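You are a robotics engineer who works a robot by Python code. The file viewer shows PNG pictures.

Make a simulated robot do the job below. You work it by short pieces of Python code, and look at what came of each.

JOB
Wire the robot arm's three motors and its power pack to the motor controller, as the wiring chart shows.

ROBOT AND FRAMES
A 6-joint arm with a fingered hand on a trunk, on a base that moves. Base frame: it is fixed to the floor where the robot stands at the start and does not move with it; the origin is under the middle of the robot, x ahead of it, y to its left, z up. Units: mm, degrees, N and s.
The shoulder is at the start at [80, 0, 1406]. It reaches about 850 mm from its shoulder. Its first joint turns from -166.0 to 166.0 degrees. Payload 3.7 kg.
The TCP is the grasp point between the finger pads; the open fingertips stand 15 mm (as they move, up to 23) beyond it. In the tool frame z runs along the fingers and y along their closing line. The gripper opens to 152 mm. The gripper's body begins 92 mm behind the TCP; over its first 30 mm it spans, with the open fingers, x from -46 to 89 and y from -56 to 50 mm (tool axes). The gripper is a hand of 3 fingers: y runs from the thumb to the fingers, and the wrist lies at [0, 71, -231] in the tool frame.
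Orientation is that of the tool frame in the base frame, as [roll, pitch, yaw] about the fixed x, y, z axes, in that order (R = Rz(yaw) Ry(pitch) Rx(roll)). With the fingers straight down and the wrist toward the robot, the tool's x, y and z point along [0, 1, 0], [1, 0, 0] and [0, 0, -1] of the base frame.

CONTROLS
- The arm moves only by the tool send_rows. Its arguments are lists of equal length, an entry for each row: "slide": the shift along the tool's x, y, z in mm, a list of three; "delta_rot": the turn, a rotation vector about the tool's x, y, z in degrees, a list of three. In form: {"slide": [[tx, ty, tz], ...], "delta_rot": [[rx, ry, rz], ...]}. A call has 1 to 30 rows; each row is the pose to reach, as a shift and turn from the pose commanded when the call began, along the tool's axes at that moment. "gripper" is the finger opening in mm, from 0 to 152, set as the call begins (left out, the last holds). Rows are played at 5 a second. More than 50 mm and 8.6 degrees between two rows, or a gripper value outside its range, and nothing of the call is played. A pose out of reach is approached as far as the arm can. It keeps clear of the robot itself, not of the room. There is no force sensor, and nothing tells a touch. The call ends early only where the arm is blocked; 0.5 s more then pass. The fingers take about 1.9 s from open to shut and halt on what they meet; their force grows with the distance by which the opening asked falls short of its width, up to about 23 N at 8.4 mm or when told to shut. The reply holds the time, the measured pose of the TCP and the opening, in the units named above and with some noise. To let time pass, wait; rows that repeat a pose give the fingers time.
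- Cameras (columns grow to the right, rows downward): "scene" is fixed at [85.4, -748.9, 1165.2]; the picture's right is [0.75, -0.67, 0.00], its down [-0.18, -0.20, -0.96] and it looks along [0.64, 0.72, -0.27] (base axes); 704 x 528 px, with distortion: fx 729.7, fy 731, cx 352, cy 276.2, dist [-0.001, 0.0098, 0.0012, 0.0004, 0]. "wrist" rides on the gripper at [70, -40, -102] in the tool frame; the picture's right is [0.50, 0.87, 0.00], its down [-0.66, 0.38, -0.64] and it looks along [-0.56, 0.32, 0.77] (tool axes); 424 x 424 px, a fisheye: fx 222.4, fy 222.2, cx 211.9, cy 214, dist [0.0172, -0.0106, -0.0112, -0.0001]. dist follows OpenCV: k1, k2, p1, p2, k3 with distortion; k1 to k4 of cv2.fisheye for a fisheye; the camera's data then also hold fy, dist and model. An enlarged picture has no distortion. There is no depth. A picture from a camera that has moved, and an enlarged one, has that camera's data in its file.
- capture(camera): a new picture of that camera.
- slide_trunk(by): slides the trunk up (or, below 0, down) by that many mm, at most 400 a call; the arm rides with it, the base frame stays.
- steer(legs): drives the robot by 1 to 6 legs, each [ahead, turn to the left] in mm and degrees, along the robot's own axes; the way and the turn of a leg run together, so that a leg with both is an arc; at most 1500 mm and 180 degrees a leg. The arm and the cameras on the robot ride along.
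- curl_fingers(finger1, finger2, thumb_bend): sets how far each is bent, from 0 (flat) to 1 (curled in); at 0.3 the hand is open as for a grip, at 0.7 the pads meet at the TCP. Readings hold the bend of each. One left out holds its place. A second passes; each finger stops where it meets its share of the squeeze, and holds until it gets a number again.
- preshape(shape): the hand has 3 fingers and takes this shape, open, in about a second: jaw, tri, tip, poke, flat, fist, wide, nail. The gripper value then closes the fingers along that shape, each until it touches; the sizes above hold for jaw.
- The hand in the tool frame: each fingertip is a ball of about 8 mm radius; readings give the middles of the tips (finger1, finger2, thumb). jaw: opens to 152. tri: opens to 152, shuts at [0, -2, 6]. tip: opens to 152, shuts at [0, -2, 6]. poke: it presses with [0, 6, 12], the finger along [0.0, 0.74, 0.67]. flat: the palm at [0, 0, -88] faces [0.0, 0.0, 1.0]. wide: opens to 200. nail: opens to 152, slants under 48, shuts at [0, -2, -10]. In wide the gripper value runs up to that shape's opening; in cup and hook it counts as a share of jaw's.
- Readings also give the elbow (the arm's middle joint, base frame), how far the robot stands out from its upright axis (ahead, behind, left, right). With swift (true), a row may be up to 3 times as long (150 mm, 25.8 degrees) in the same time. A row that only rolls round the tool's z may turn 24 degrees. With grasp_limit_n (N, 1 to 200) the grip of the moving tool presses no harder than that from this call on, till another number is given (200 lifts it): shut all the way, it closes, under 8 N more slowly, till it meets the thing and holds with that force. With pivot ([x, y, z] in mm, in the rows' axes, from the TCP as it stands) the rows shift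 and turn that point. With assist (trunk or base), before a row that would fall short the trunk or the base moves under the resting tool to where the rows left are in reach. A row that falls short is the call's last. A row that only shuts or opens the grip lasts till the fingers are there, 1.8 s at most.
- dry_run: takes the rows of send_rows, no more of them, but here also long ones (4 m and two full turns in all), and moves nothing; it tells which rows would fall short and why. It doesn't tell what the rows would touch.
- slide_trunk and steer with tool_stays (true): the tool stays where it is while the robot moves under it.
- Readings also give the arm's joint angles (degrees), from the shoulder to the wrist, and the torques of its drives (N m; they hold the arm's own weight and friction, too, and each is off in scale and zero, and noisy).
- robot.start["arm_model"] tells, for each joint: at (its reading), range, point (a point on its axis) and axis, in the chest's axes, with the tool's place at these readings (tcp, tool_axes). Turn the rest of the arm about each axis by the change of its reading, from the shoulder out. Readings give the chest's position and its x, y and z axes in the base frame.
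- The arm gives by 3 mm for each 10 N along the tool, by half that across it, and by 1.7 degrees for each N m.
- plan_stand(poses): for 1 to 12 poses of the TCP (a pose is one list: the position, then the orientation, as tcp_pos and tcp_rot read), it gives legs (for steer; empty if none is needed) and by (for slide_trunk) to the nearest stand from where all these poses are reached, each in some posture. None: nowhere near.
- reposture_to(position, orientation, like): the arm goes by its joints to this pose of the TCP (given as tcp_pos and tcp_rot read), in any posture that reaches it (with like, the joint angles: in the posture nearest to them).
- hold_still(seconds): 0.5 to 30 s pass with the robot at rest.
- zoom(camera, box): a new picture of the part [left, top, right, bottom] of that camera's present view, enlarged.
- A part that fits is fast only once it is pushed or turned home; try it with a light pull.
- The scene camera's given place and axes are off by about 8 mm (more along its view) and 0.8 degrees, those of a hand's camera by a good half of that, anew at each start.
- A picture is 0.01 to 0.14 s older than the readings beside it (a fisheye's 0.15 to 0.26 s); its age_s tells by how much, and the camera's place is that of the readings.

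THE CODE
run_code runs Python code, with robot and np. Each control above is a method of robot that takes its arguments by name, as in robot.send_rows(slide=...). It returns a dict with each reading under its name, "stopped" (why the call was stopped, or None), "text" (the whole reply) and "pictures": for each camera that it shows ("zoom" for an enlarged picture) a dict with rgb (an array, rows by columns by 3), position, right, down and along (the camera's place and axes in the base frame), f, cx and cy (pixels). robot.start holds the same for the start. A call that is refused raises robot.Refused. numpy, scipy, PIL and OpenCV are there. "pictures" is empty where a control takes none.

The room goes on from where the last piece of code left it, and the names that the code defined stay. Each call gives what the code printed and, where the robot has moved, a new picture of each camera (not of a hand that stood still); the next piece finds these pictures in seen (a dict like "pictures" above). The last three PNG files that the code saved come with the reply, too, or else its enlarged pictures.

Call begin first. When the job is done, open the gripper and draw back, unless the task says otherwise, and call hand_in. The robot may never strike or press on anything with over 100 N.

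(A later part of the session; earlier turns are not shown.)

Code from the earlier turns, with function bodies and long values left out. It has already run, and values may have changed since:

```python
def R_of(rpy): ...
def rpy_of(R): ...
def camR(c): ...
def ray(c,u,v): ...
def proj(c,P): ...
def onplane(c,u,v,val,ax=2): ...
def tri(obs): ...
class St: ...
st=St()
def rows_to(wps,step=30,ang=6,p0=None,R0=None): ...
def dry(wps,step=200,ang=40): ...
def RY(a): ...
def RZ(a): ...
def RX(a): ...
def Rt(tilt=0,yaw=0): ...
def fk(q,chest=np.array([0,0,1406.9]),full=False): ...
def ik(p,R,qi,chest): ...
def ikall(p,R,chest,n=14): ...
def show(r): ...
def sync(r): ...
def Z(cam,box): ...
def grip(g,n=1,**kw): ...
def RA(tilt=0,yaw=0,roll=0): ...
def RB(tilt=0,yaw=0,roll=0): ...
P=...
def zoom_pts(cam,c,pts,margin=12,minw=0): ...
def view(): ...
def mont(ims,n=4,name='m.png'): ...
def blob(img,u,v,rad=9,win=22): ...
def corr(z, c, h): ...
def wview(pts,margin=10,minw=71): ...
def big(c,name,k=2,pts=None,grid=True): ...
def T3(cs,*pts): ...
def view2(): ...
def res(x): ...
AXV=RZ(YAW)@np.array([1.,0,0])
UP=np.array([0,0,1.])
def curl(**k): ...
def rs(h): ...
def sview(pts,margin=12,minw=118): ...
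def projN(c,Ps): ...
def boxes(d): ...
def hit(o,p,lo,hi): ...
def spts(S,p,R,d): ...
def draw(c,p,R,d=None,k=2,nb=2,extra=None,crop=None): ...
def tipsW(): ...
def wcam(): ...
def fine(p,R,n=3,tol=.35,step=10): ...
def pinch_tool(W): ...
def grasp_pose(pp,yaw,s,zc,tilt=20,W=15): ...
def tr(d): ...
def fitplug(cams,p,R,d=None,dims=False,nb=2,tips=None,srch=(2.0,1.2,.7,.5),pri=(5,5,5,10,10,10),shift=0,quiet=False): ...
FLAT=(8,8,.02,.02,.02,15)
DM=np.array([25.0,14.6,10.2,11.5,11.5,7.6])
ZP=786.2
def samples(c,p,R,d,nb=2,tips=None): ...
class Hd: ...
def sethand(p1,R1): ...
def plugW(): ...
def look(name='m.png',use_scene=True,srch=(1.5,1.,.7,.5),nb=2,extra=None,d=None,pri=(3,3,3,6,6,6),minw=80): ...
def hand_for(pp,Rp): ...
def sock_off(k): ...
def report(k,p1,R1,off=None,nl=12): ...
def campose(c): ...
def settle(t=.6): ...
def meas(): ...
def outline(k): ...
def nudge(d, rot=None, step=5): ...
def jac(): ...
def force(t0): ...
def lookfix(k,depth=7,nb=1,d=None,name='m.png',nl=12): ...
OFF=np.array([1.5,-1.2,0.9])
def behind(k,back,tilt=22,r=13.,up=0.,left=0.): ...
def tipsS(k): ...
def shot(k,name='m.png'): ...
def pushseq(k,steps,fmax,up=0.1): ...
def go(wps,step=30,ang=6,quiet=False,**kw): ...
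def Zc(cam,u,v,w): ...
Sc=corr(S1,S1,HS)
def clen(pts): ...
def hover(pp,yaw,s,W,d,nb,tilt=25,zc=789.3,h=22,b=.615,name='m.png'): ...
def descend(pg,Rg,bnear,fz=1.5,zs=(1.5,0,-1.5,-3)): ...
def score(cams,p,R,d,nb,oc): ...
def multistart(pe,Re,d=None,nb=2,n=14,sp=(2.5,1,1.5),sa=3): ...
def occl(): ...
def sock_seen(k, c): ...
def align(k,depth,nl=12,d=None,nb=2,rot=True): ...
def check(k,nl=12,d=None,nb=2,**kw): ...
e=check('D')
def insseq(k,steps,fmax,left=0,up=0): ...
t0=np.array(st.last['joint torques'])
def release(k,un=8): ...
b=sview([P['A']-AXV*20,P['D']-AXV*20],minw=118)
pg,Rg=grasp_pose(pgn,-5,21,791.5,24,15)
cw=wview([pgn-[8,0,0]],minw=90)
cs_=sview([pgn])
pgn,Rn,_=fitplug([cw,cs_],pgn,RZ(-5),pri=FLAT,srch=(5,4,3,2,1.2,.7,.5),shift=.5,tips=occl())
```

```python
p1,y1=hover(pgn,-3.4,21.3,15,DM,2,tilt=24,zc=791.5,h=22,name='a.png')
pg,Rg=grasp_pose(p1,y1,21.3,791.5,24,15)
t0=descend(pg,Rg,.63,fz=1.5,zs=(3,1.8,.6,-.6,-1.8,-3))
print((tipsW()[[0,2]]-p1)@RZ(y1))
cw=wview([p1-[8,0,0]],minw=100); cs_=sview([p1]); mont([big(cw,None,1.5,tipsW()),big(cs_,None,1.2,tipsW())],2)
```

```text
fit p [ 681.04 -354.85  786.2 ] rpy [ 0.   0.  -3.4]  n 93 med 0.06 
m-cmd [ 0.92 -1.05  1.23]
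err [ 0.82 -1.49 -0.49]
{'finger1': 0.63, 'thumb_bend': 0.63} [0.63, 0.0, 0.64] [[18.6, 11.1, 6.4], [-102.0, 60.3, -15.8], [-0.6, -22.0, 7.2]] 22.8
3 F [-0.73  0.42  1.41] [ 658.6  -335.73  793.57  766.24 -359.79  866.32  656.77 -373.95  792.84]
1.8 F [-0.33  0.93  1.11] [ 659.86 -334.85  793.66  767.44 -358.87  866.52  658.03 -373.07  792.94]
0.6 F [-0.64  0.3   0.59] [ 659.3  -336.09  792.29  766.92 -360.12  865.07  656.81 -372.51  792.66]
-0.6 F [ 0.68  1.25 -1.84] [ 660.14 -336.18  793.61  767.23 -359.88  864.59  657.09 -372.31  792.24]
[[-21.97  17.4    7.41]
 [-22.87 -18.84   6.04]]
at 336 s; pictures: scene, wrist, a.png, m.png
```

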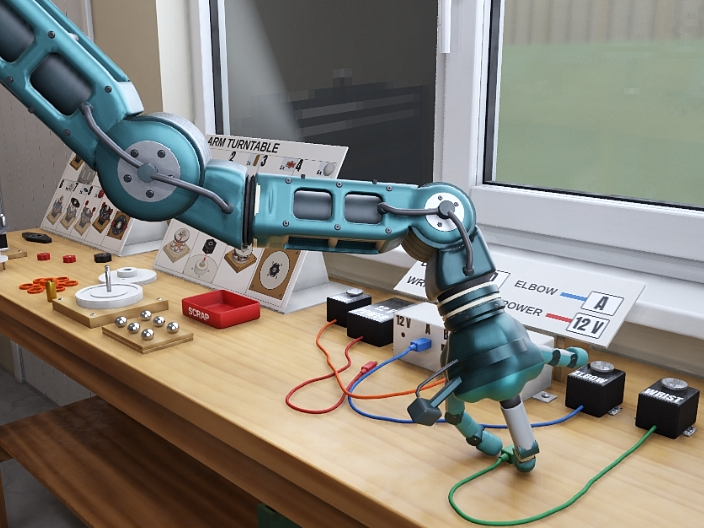

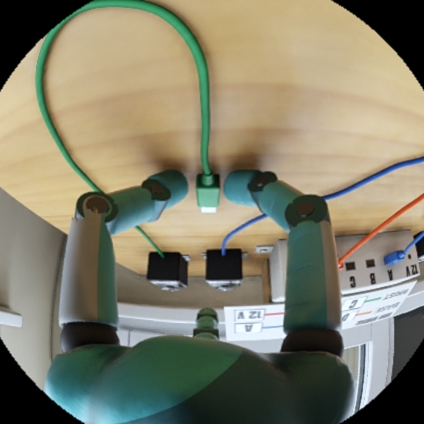

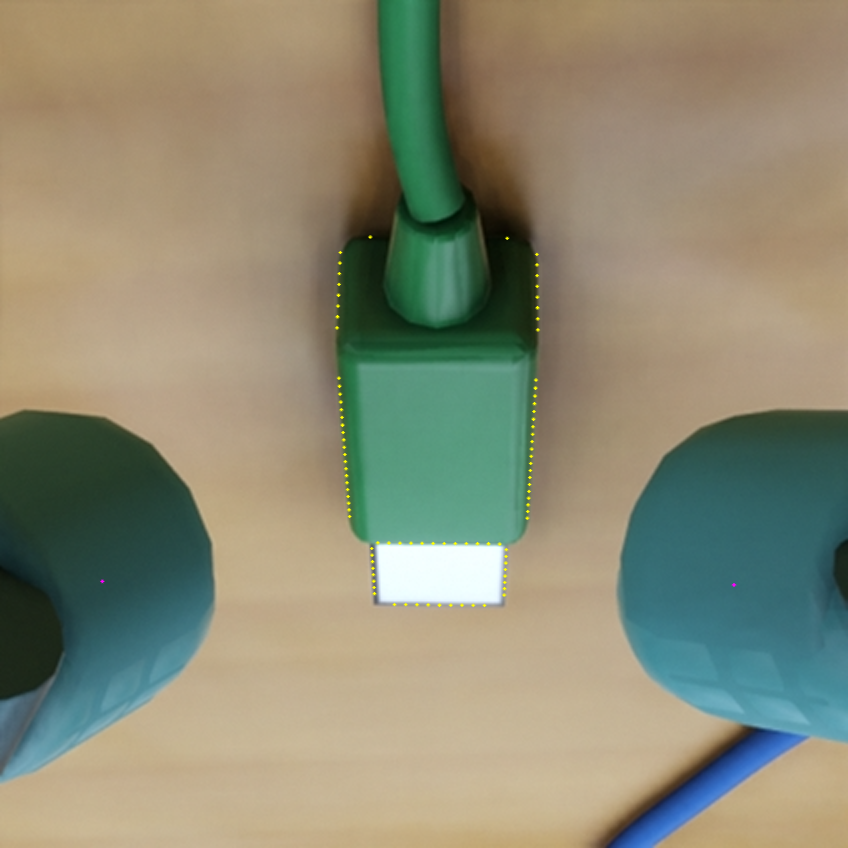

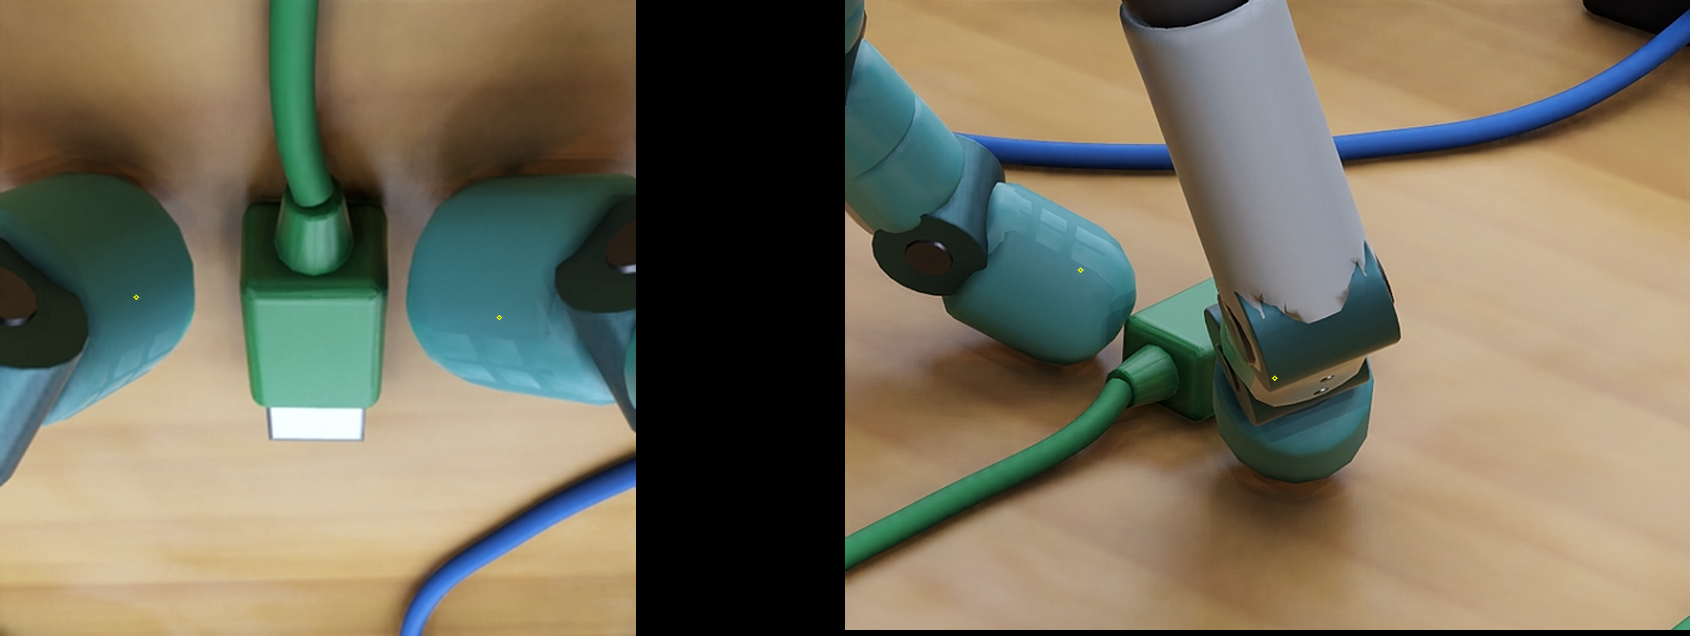

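```python
ims=[]
for b1,b2 in ((.65,.657),(.672,.676)):
    curl(finger1=b1,thumb_bend=b2); settle(); print('   F',force(t0),tipsW()[[0,2]].ravel())
    cw=wview([p1-[8,0,0]],minw=90); ims.append(cw['rgb'])
sethand(p1+RZ(y1)@[2.5,0,0.5],RZ(y1)@RX(-3))
go((st.p+[0,0,25],None),step=4,quiet=True); settle(1); print('   F',force(t0),tipsW()[[0,2]].ravel())
multistart(*plugW())
p2,R2=look(pri=(1,1,1,3,3,3),srch=(.8,.5)); mont(ims,2,'a.png'); print((tipsW()[[0,2]]-p2)@R2)
```

```text
{'finger1': 0.65, 'thumb_bend': 0.657} [0.66, 0.0, 0.63] [[13.7, 9.1, 4.8], [-102.0, 60.3, -15.8], [-0.1, -20.3, 4.8]] 16.5
   F [0.71 0.63 0.05] [ 660.15 -339.44  791.44  657.68 -370.75  792.1 ]
{'finger1': 0.672, 'thumb_bend': 0.676} [0.69, 0.0, 0.62] [[9.0, 4.6, 6.0], [-102.0, 60.3, -15.8], [0.2, -20.2, 3.7]] 12.2
   F [-0.09  1.51  1.57] [ 663.34 -346.56  792.63  656.46 -372.85  793.52]
in hand [-8.86  6.59 19.84] [-3.09  4.07  0.09]
   F [-0.31  1.    0.94] [ 664.   -345.78  818.18  657.22 -372.1   819.08]
25.6 [ 685.85 -355.76  811.04] [-4.72  0.9  -7.05]
25.4 [ 686.11 -356.3   813.84] [-2.51 -7.3  -7.23]
25.4 [ 683.69 -355.62  812.11] [-4.18  0.63 -6.8 ]
25.1 [ 682.24 -352.78  812.71] [-3.07  1.05  0.59]
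in hand [-10.54   5.82  21.63] [-5.07  4.93 -3.78]
fit p [ 685.77 -355.89  810.96] rpy [-4.79  0.1  -7.26]  n 20 med 0.05 [-0.  0. -0.  0.]
in hand [-10.53   5.66  21.67] [-5.16  4.13 -3.99]
[[-22.89   6.64   7.76]
 [-26.29 -20.31   6.4 ]]
at 343 s; pictures: scene, wrist, m.png, a.png
```

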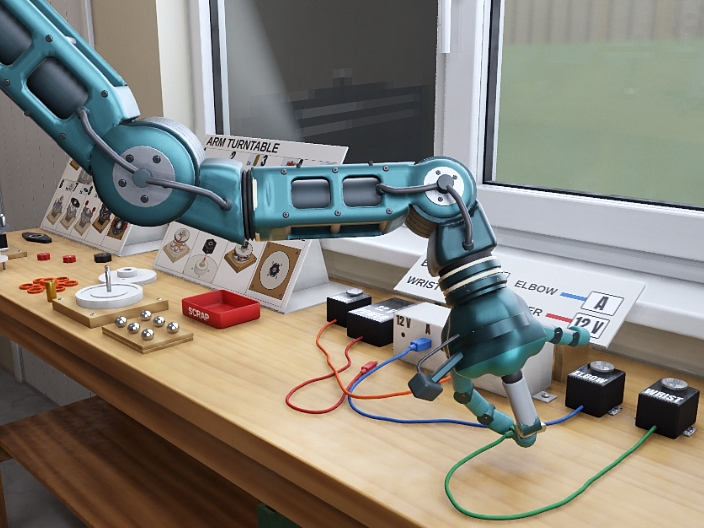

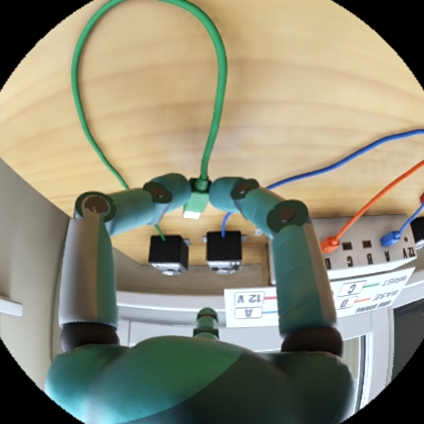

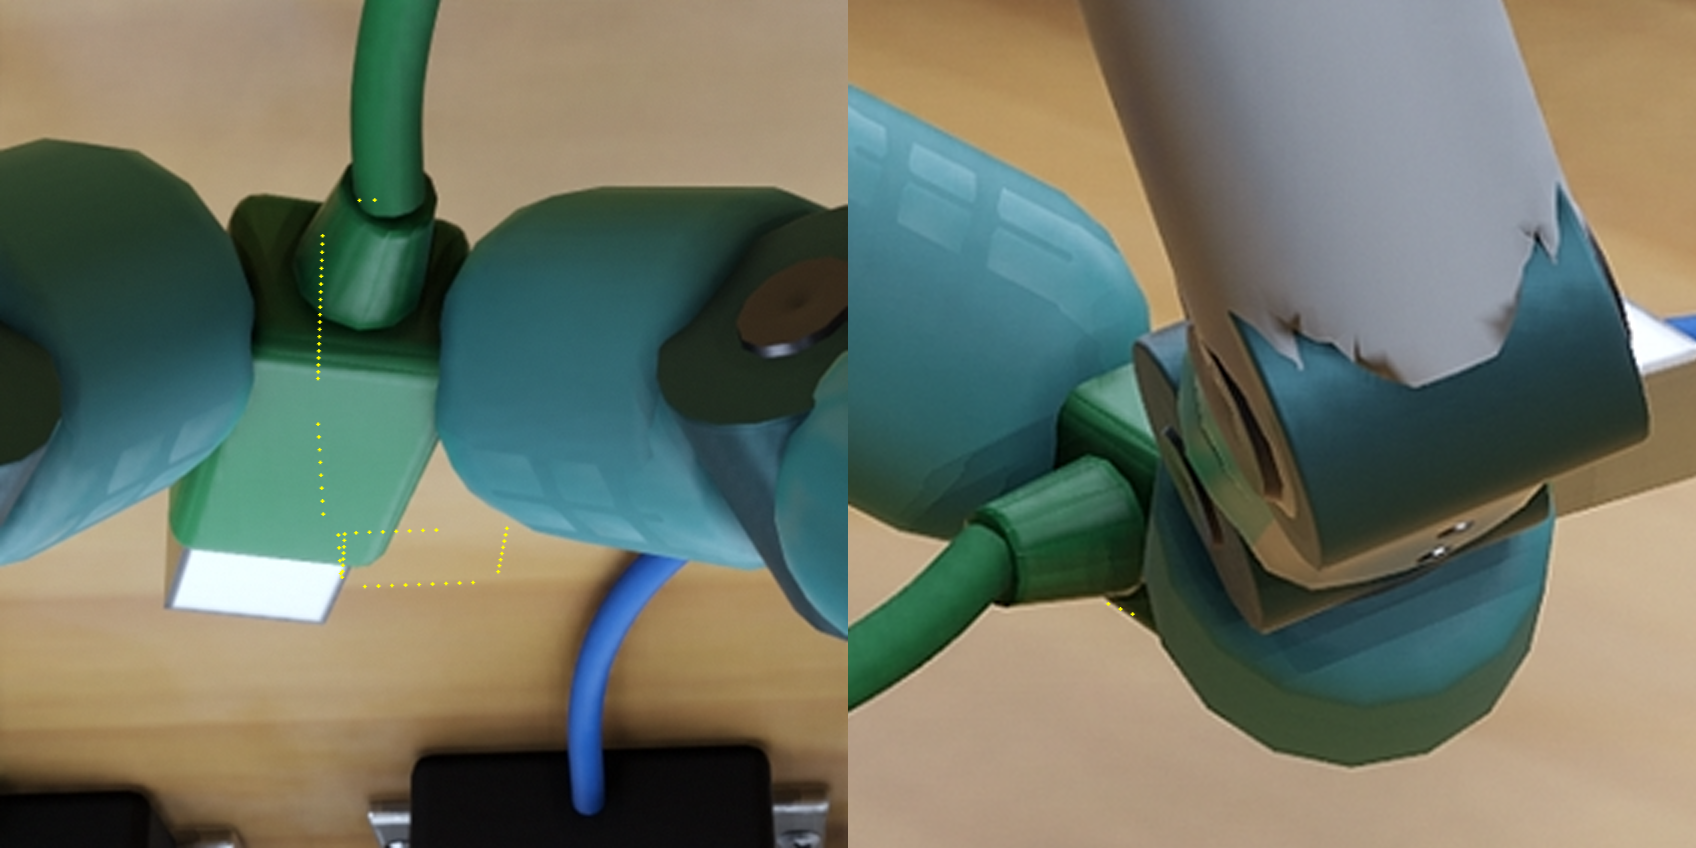

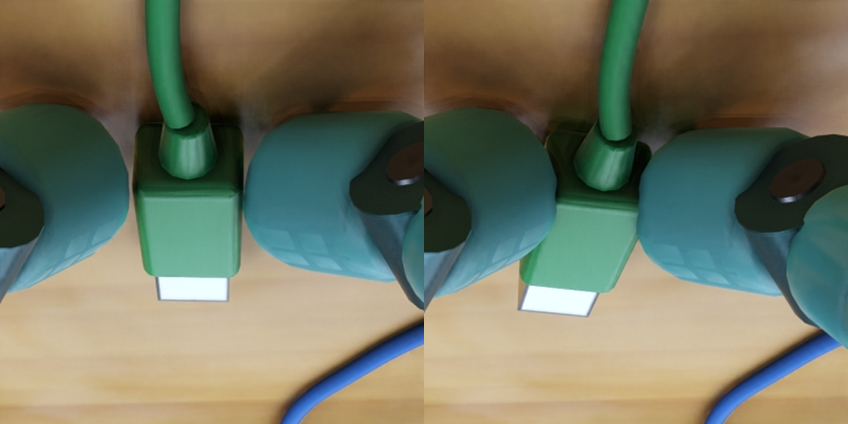

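```python
piv=tipsW()[[0,2]].mean(0); D=RZ(14)
go((piv+D@(st.p-piv)+[0,4,-18],D@st.R),step=4,ang=3,quiet=True); settle(); t0=np.array(st.last['joint torques'])
for dz in (-3,-1.5,-1.5,-1.5):
    go((st.p+[0,0,dz],None),quiet=True); settle(); F=force(t0); print(F,tipsW()[[0,2]].ravel())
    if F[2]<-1.2: break
go((st.p+[0,0,1.5],None),quiet=True)
curl(finger1=.645,thumb_bend=.615); go((st.p+[0,0,3],None),quiet=True); curl(finger1=.61,thumb_bend=.61)
go((st.p+[0,0,30],None),step=6,quiet=True); settle()
pe=np.array([684,-355,ZP]); cw=wview([pe-[8,0,0]],minw=90);cs_=sview([pe])
pgn,Rn,_=fitplug([cw,cs_],pe,RZ(-3),pri=FLAT,srch=(5,4,3,2,1.2,.7,.5),shift=.5,tips=occl())
mont([draw(cw,pgn,Rn,crop=700),draw(cs_,pgn,Rn,crop=700)],2)
```

```text
[-0.89  1.03  2.23] [ 660.25 -341.68  796.74  660.11 -368.86  797.63]
[-0.63  0.49  0.97] [ 660.22 -342.03  796.57  660.06 -369.21  797.44]
[-0.47  0.64  1.11] [ 659.91 -343.5   793.94  659.74 -370.68  794.86]
[-0.29  0.42  0.95] [ 659.79 -343.62  792.12  659.63 -370.8   792.99]
{'finger1': 0.645, 'thumb_bend': 0.615} [0.64, 0.0, 0.62] [[17.1, 11.0, 6.4], [-102.0, 60.3, -15.8], [0.0, -17.0, 1.5]] 16.4
{'finger1': 0.61, 'thumb_bend': 0.61} [0.61, 0.0, 0.61] [[22.2, 12.9, 6.6], [-102.0, 60.3, -15.8], [-0.2, -25.2, 6.4]] 29.3
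fit p [ 684.94 -352.5   786.2 ] rpy [-0.    0.   -4.56]  n 192 med 0.07 [-0.24  0.38 -0.67  0.97]
at 356 s; pictures: scene, wrist, m.png
```

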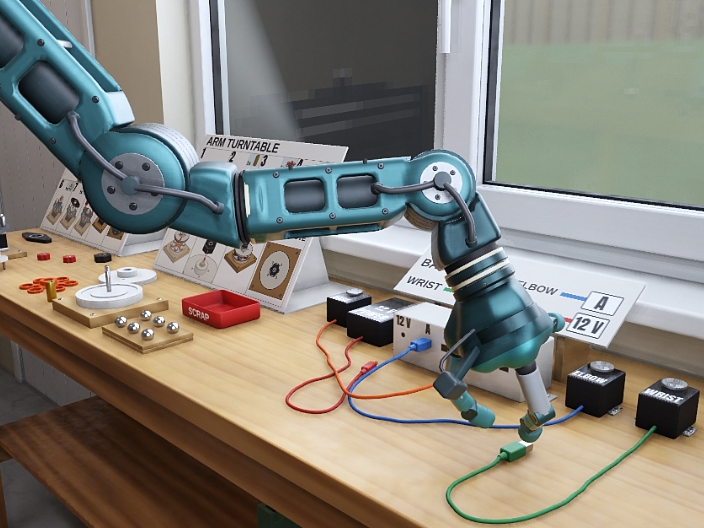

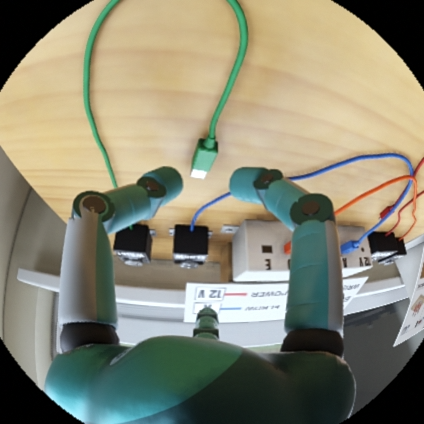

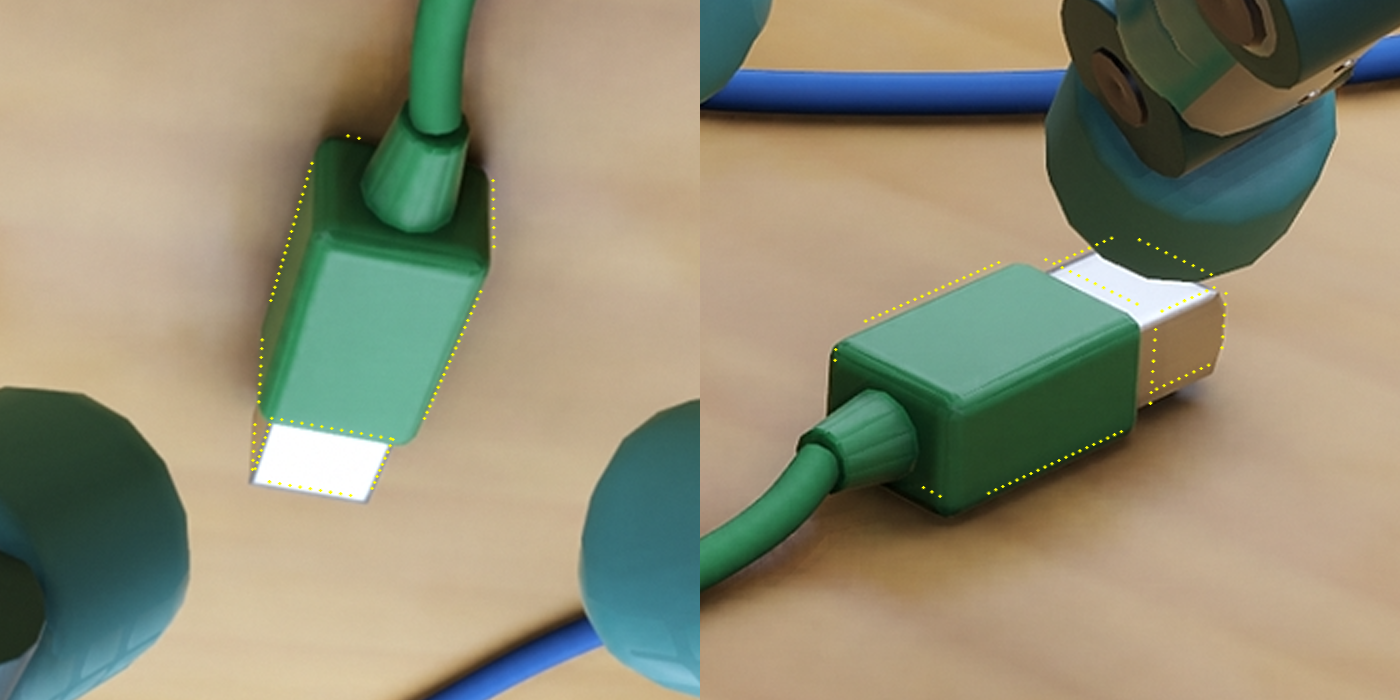

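```python
p1,y1=hover(pgn,-4.5,21.5,15,DM,2,tilt=24,zc=791.5,h=22,name=None)
pg,Rg=grasp_pose(p1,y1,21.5,791.5,24,15)
go((pg+[0,0,8]-OFF,Rg),step=6,quiet=True); settle(); e=pg+[0,0,8]-st.m[0]; e[2]=0
go((pg+[0,0,4]-OFF+e*.7,Rg),step=6,quiet=True)
curl(finger1=.643,thumb_bend=.643); settle(); t0=np.array(st.last['joint torques']); print((tipsW()[[0,2]]-p1)@RZ(y1))
cw=wview([p1-[8,0,0]],minw=100); cs_=sview([p1]); mont([big(cw,None,1.5,tipsW()),big(cs_,None,1.2,tipsW())],2)
```

```text
fit p [ 681.77 -353.64  786.2 ] rpy [-0.    0.   -4.49]  n 93 med 0.08 
m-cmd [ 1.86 -2.01  0.46]
Traceback (most recent call last):
  File "code66", line 2, in <module>
    p1,y1=hover(pgn,-4.5,21.5,15,DM,2,tilt=24,zc=791.5,h=22,name=None)
          ~~~~~^^^^^^^^^^^^^^^^^^^^^^^^^^^^^^^^^^^^^^^^^^^^^^^^^^^^^^^
  File "code45", line 7, in hover
    print('m-cmd',st.m[0]-st.p); mont([draw(cw,p1,R1,d,nb=nb,extra=tipsW())],1,name); return p1,rpy_of(R1)[2]
                                 ~~~~^^^^^^^^^^^^^^^^^^^^^^^^^^^^^^^^^^^^^^^^^^^^^^^
  File "code13", line 22, in mont
    Image.fromarray(M).save(name)
    ~~~~~~~~~~~~~~~~~~~~~~~^^^^^^
ValueError: unknown file extension:
at 357 s; pictures: scene, wrist, 882_zoom.png
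```

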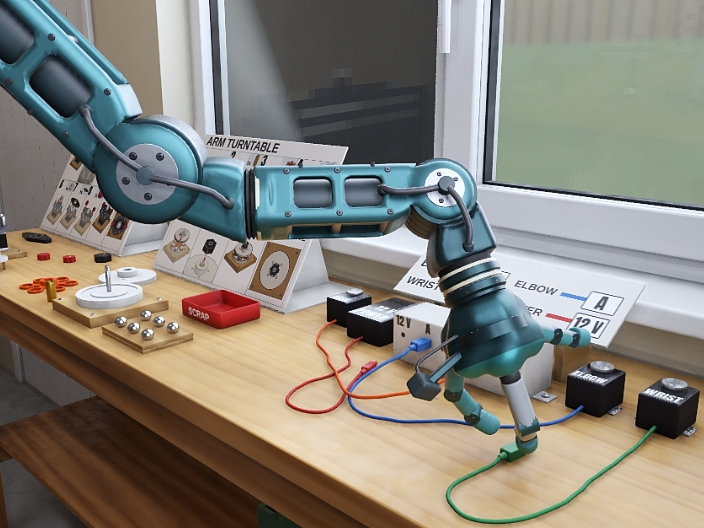

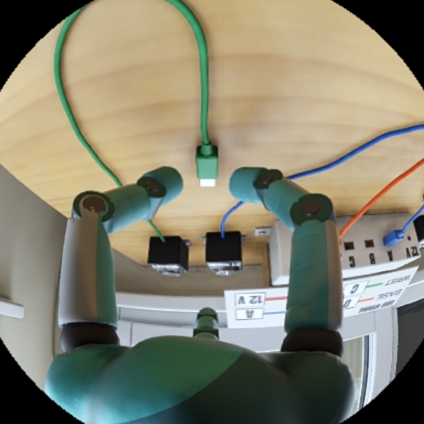

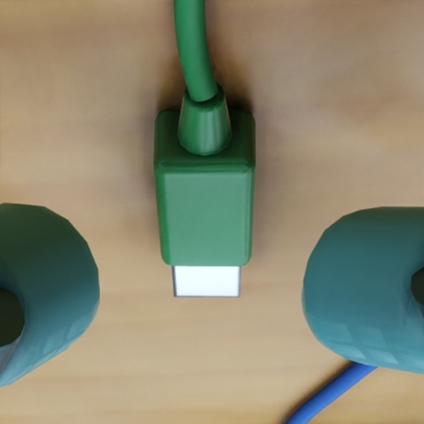

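```python
p1=np.array([682.8,-353.3,ZP]);y1=-4.5
pg,Rg=grasp_pose(p1,y1,21.5,791.5,24,15)
go((pg+[0,0,8]-OFF,Rg),step=6,quiet=True); settle(); e=pg+[0,0,8]-st.m[0]; e[2]=0
go((pg+[0,0,4]-OFF+e*.7,Rg),step=6,quiet=True)
curl(finger1=.643,thumb_bend=.643); settle(); t0=np.array(st.last['joint torques']); print((tipsW()[[0,2]]-p1)@RZ(y1))
cw=wview([p1-[8,0,0]],minw=100); cs_=sview([p1]); mont([big(cw,None,1.5,tipsW()),big(cs_,None,1.2,tipsW())],2)
```

```text
{'finger1': 0.643, 'thumb_bend': 0.643} [0.64, 0.0, 0.65] [[16.7, 9.0, 5.9], [-102.0, 60.3, -15.8], [-0.1, -19.8, 6.4]] 19.2
[[-21.44  15.18  10.61]
 [-20.99 -18.16  10.03]]
at 361 s; pictures: scene, wrist, m.png
```

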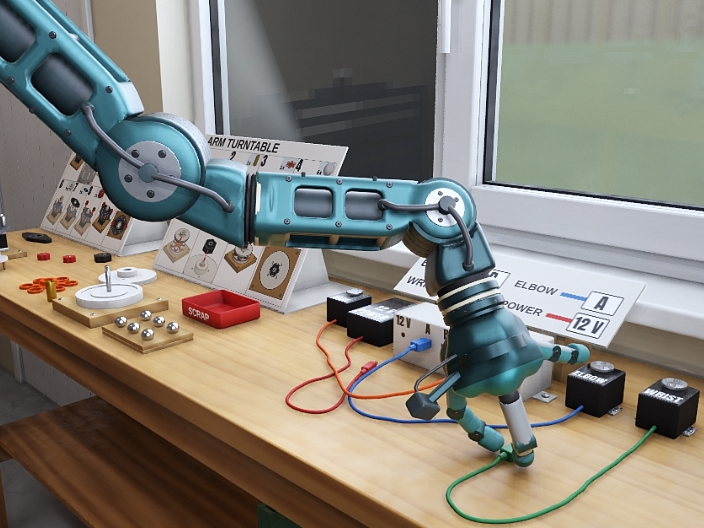

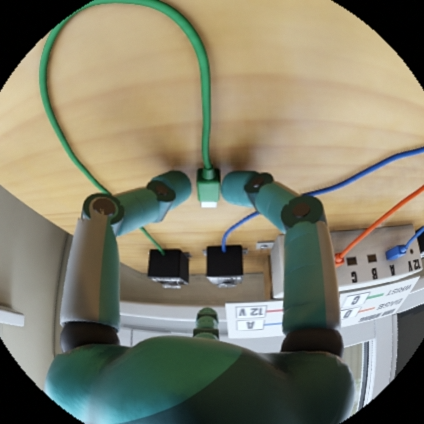

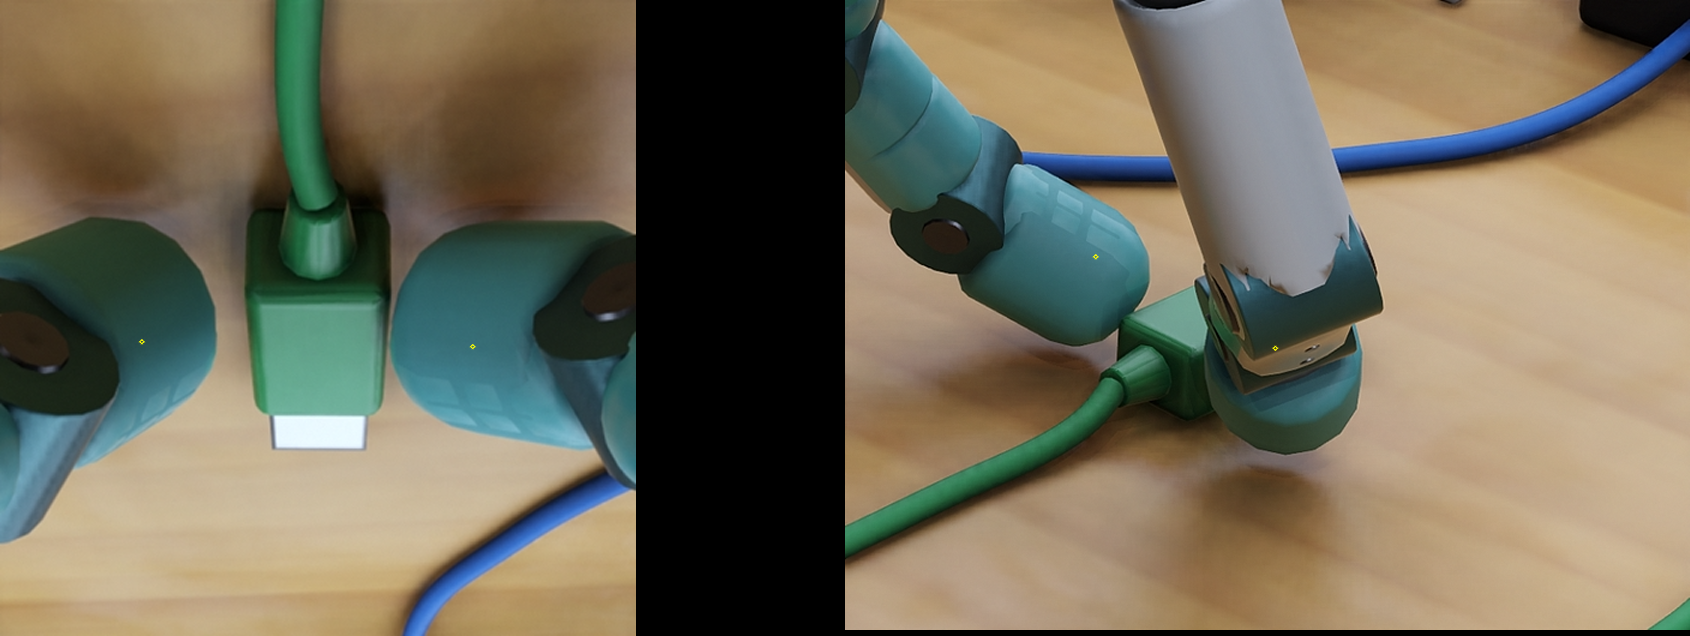

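```python
go((st.p+RZ(y1)@[-.3,1.5,-3.3],None),step=2,quiet=True); settle(); print(force(t0),(tipsW()[[0,2]]-p1)@RZ(y1))
cw=wview([p1-[8,0,0]],minw=100); cs_=sview([p1]); mont([big(cw,None,1.5,tipsW()),big(cs_,None,1.2,tipsW())],2)
```

```text
[-0.69  0.84  1.01] [[-22.3   17.71   7.88]
 [-21.86 -15.62   7.28]]
at 362 s; pictures: scene, wrist, m.png
```

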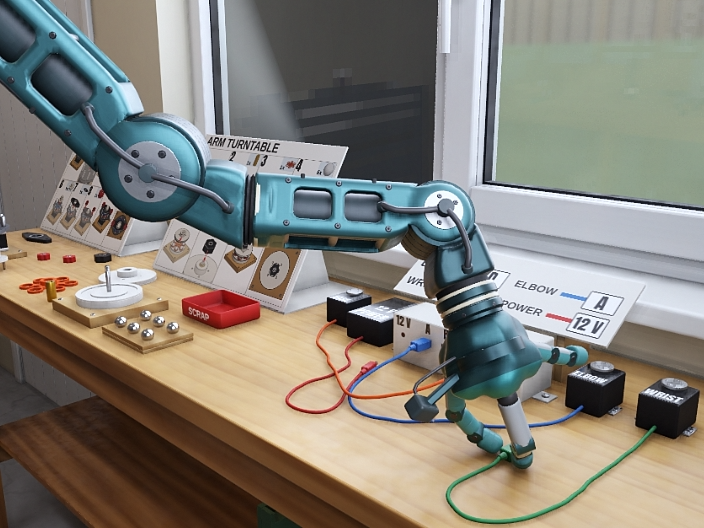

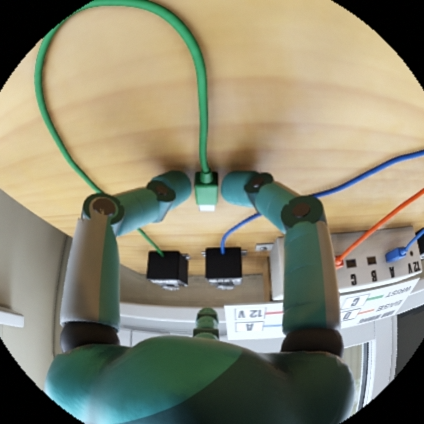

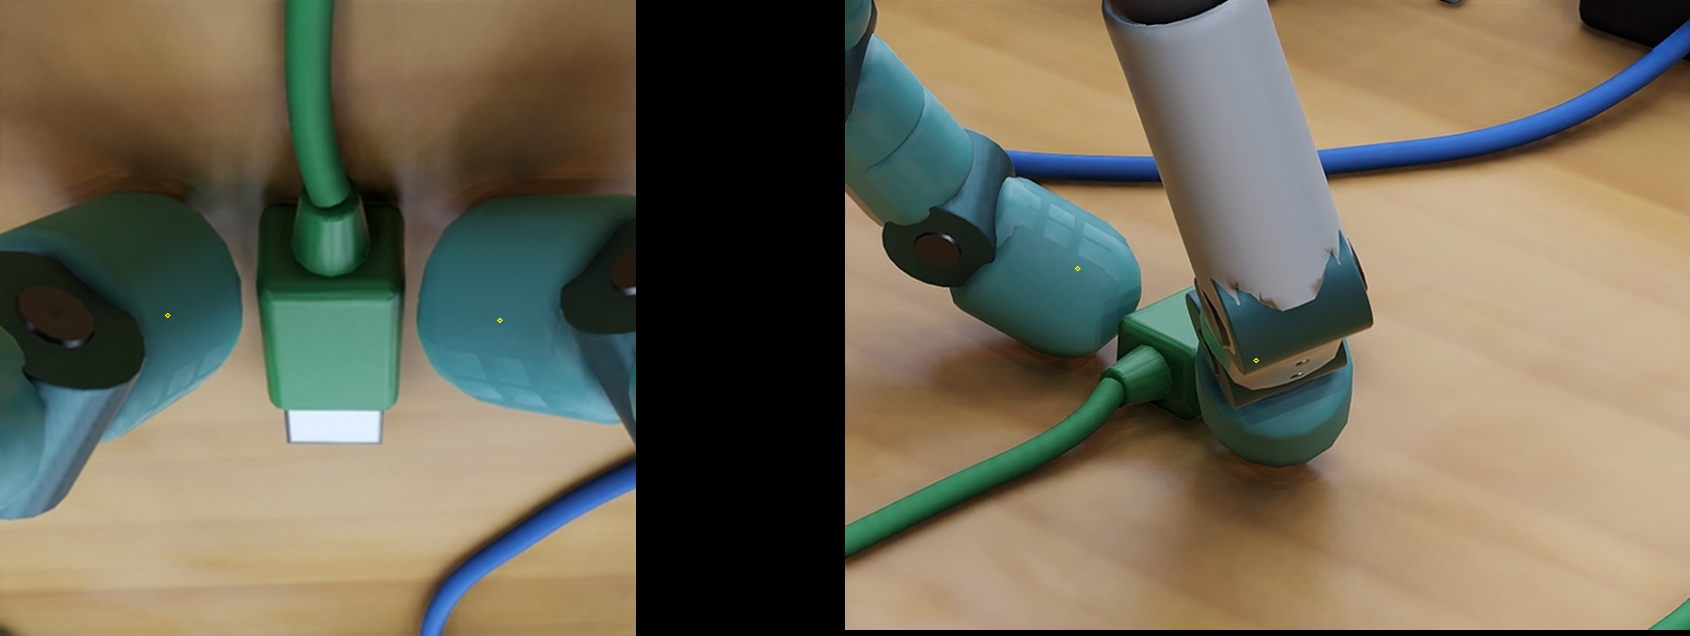

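```python
ims=[]
go((st.p+RZ(y1)@[-1.1,0,-.4],None),quiet=True)
curl(finger1=.654,thumb_bend=.654); settle(); ims.append(wview([p1-[8,0,0]],minw=90)['rgb'])
go((st.p+[0,0,-1.2],None),quiet=True); settle(); print(force(t0),(tipsW()[[0,2]]-p1)@RZ(y1)); ims.append(wview([p1-[8,0,0]],minw=90)['rgb'])
curl(finger1=.674,thumb_bend=.674); settle(); print(force(t0),(tipsW()[[0,2]]-p1)@RZ(y1)); ims.append(wview([p1-[8,0,0]],minw=90)['rgb'])
mont(ims,3,'a.png')
```

```text
{'finger1': 0.654, 'thumb_bend': 0.654} [0.65, 0.0, 0.65] [[16.1, 9.1, 6.5], [-102.0, 60.3, -15.8], [-0.9, -18.3, 5.6]] 16.4
[-0.76  0.92 -0.63] [[-22.29  17.67   5.87]
 [-22.33 -14.06   6.33]]
{'finger1': 0.674, 'thumb_bend': 0.674} [0.67, 0.0, 0.64] [[13.0, 5.8, 6.8], [-102.0, 60.3, -15.8], [0.2, -15.8, 2.9]] 11.5
[-0.41  0.18  0.17] [[-21.6   13.85   5.15]
 [-22.79 -12.55   7.56]]
at 367 s; pictures: scene, wrist, a.png
```

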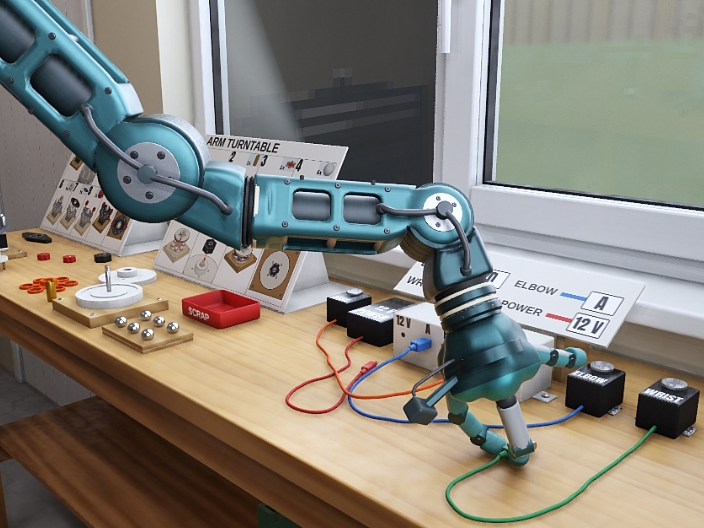

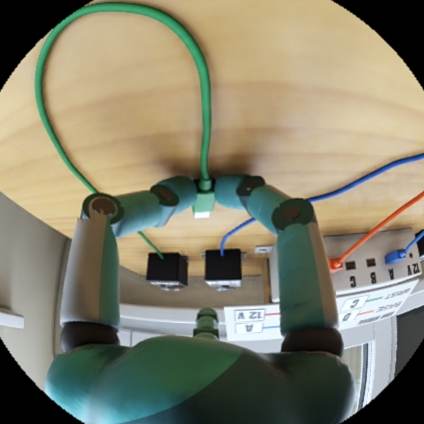

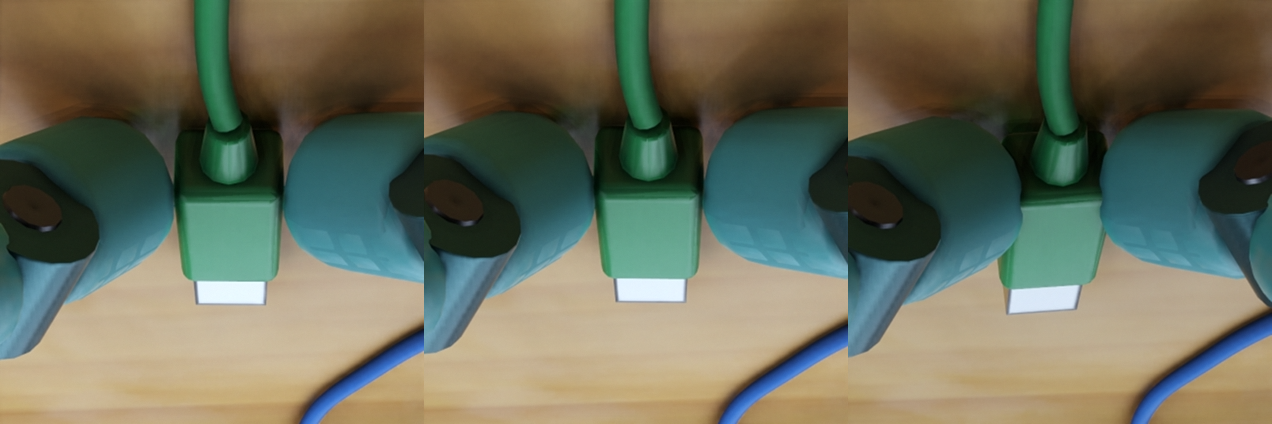

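```python
sethand(p1+RZ(y1)@[1.5,-2,1],RZ(y1-5)@RX(-7))
go((st.p+[0,0,25],None),step=4,quiet=True); settle(1)
multistart(*plugW())
p2,R2=look(pri=(1,1,1,3,3,3),srch=(.8,.5)); print((tipsW()[[0,2]]-p2)@R2)
```

```text
in hand [-11.46   3.03  18.82] [-7.59  3.98 -5.12]
39.6 [ 683.9  -357.51  813.05] [-6.59 -1.38 -9.09]
39.6 [ 683.91 -357.5   813.05] [-6.78 -1.22 -9.06]
39.3 [ 683.74 -357.46  813.06] [-6.01 -2.2  -9.31]
39.3 [ 683.83 -357.47  813.02] [-6.02 -2.21 -9.33]
in hand [-12.66   2.46  18.3 ] [-7.27  2.72 -4.7 ]
fit p [ 683.87 -357.56  813.08] rpy [-6.98 -1.22 -9.  ]  n 51 med 0.05 [-0.02  0.01 -0.02  0.  ]
in hand [-12.67   2.4   18.27] [-7.65  2.89 -4.61]
[[-24.74  14.51   5.66]
 [-23.81 -11.99   4.77]]
at 370 s; pictures: scene, wrist, m.png
```

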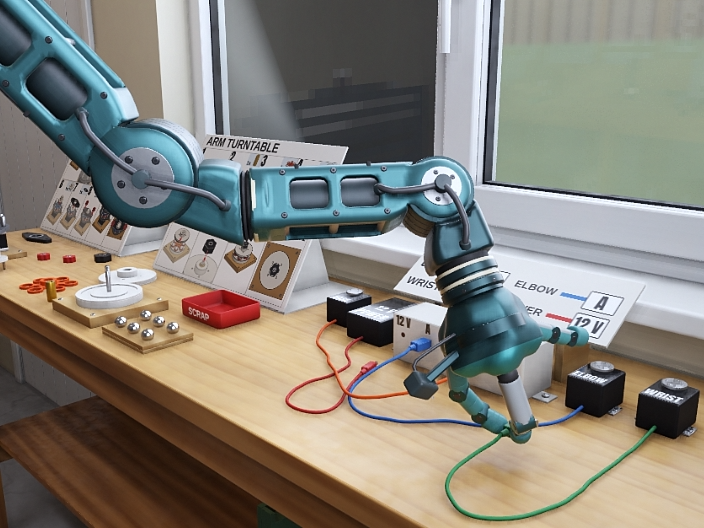

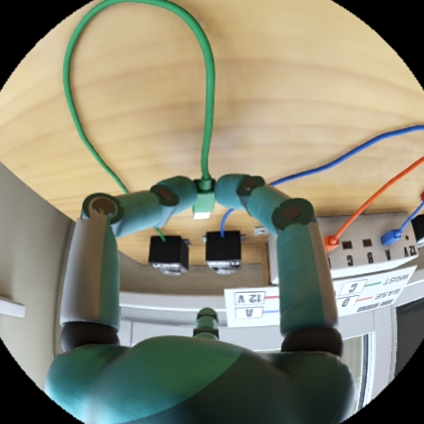

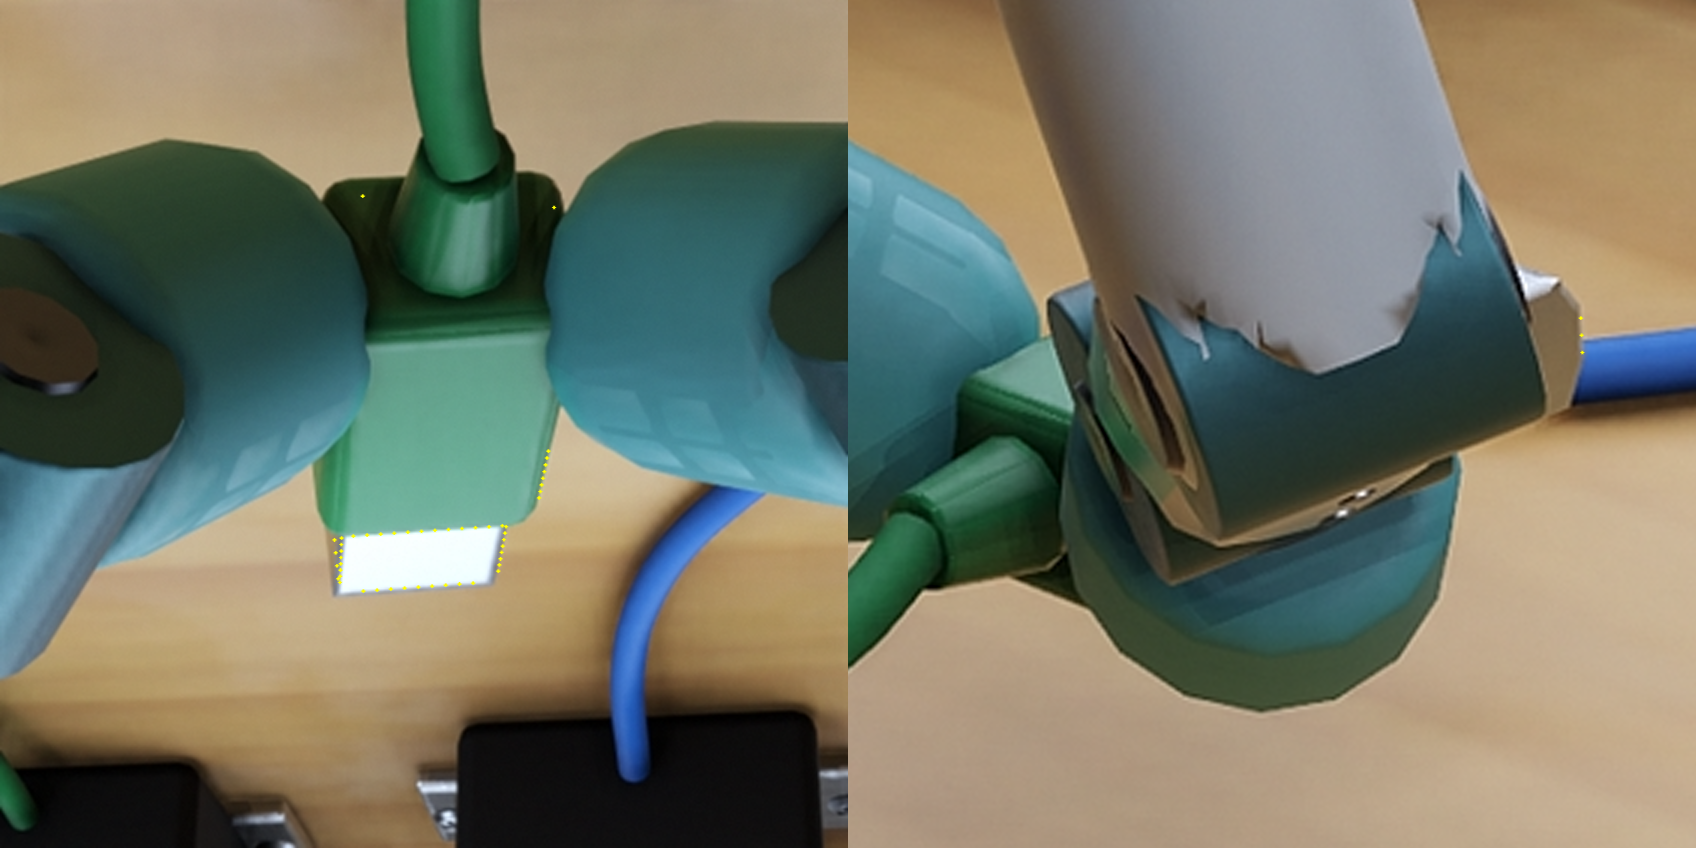

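```python
ph,Rh=hand_for([695,-300,848],RZ(-28))
print(dry([(ph,Rh)],40,8)[:60])
go((ph-OFF,Rh),step=8,ang=2); settle(1)
multistart(*plugW(),sp=(1.5,.7,1),sa=2.5)
p2,R2=look(pri=(1,1,1,3,3,3),srch=(1.2,.8,.5)); print((tipsW()[[0,2]]-p2)@R2)
```

```text
every row is in reach
fingertips at the last pose, as now be
t 372.5 tcp [678.2, -291.3, 860.4] [161.0, 15.8, 122.6] gap 11.5 q [29.8, 33.1, 0.0, 68.3, -26.0, -96.8, -63.6] stopped None
34.0 [ 694.04 -298.34  848.8 ] [  2.16  -0.51 -27.31]
33.6 [ 693.91 -298.48  848.84] [  1.91  -1.34 -29.07]
33.5 [ 694.07 -298.3   848.79] [  2.3   -0.35 -26.93]
33.5 [ 693.89 -298.5   848.85] [  1.98  -1.4  -29.2 ]
in hand [-12.35   2.68  17.07] [-5.73  2.22 -4.05]
fit p [ 693.78 -298.58  848.94] rpy [  1.98  -0.95 -29.06]  n 113 med 0.07 [-0.1  -0.32  0.12 -0.31]
in hand [-12.45   2.39  16.85] [-5.99  1.54 -5.73]
[[-24.23  14.23   4.52]
 [-22.72 -12.26   4.39]]
at 373 s; pictures: scene, wrist, m.png
```

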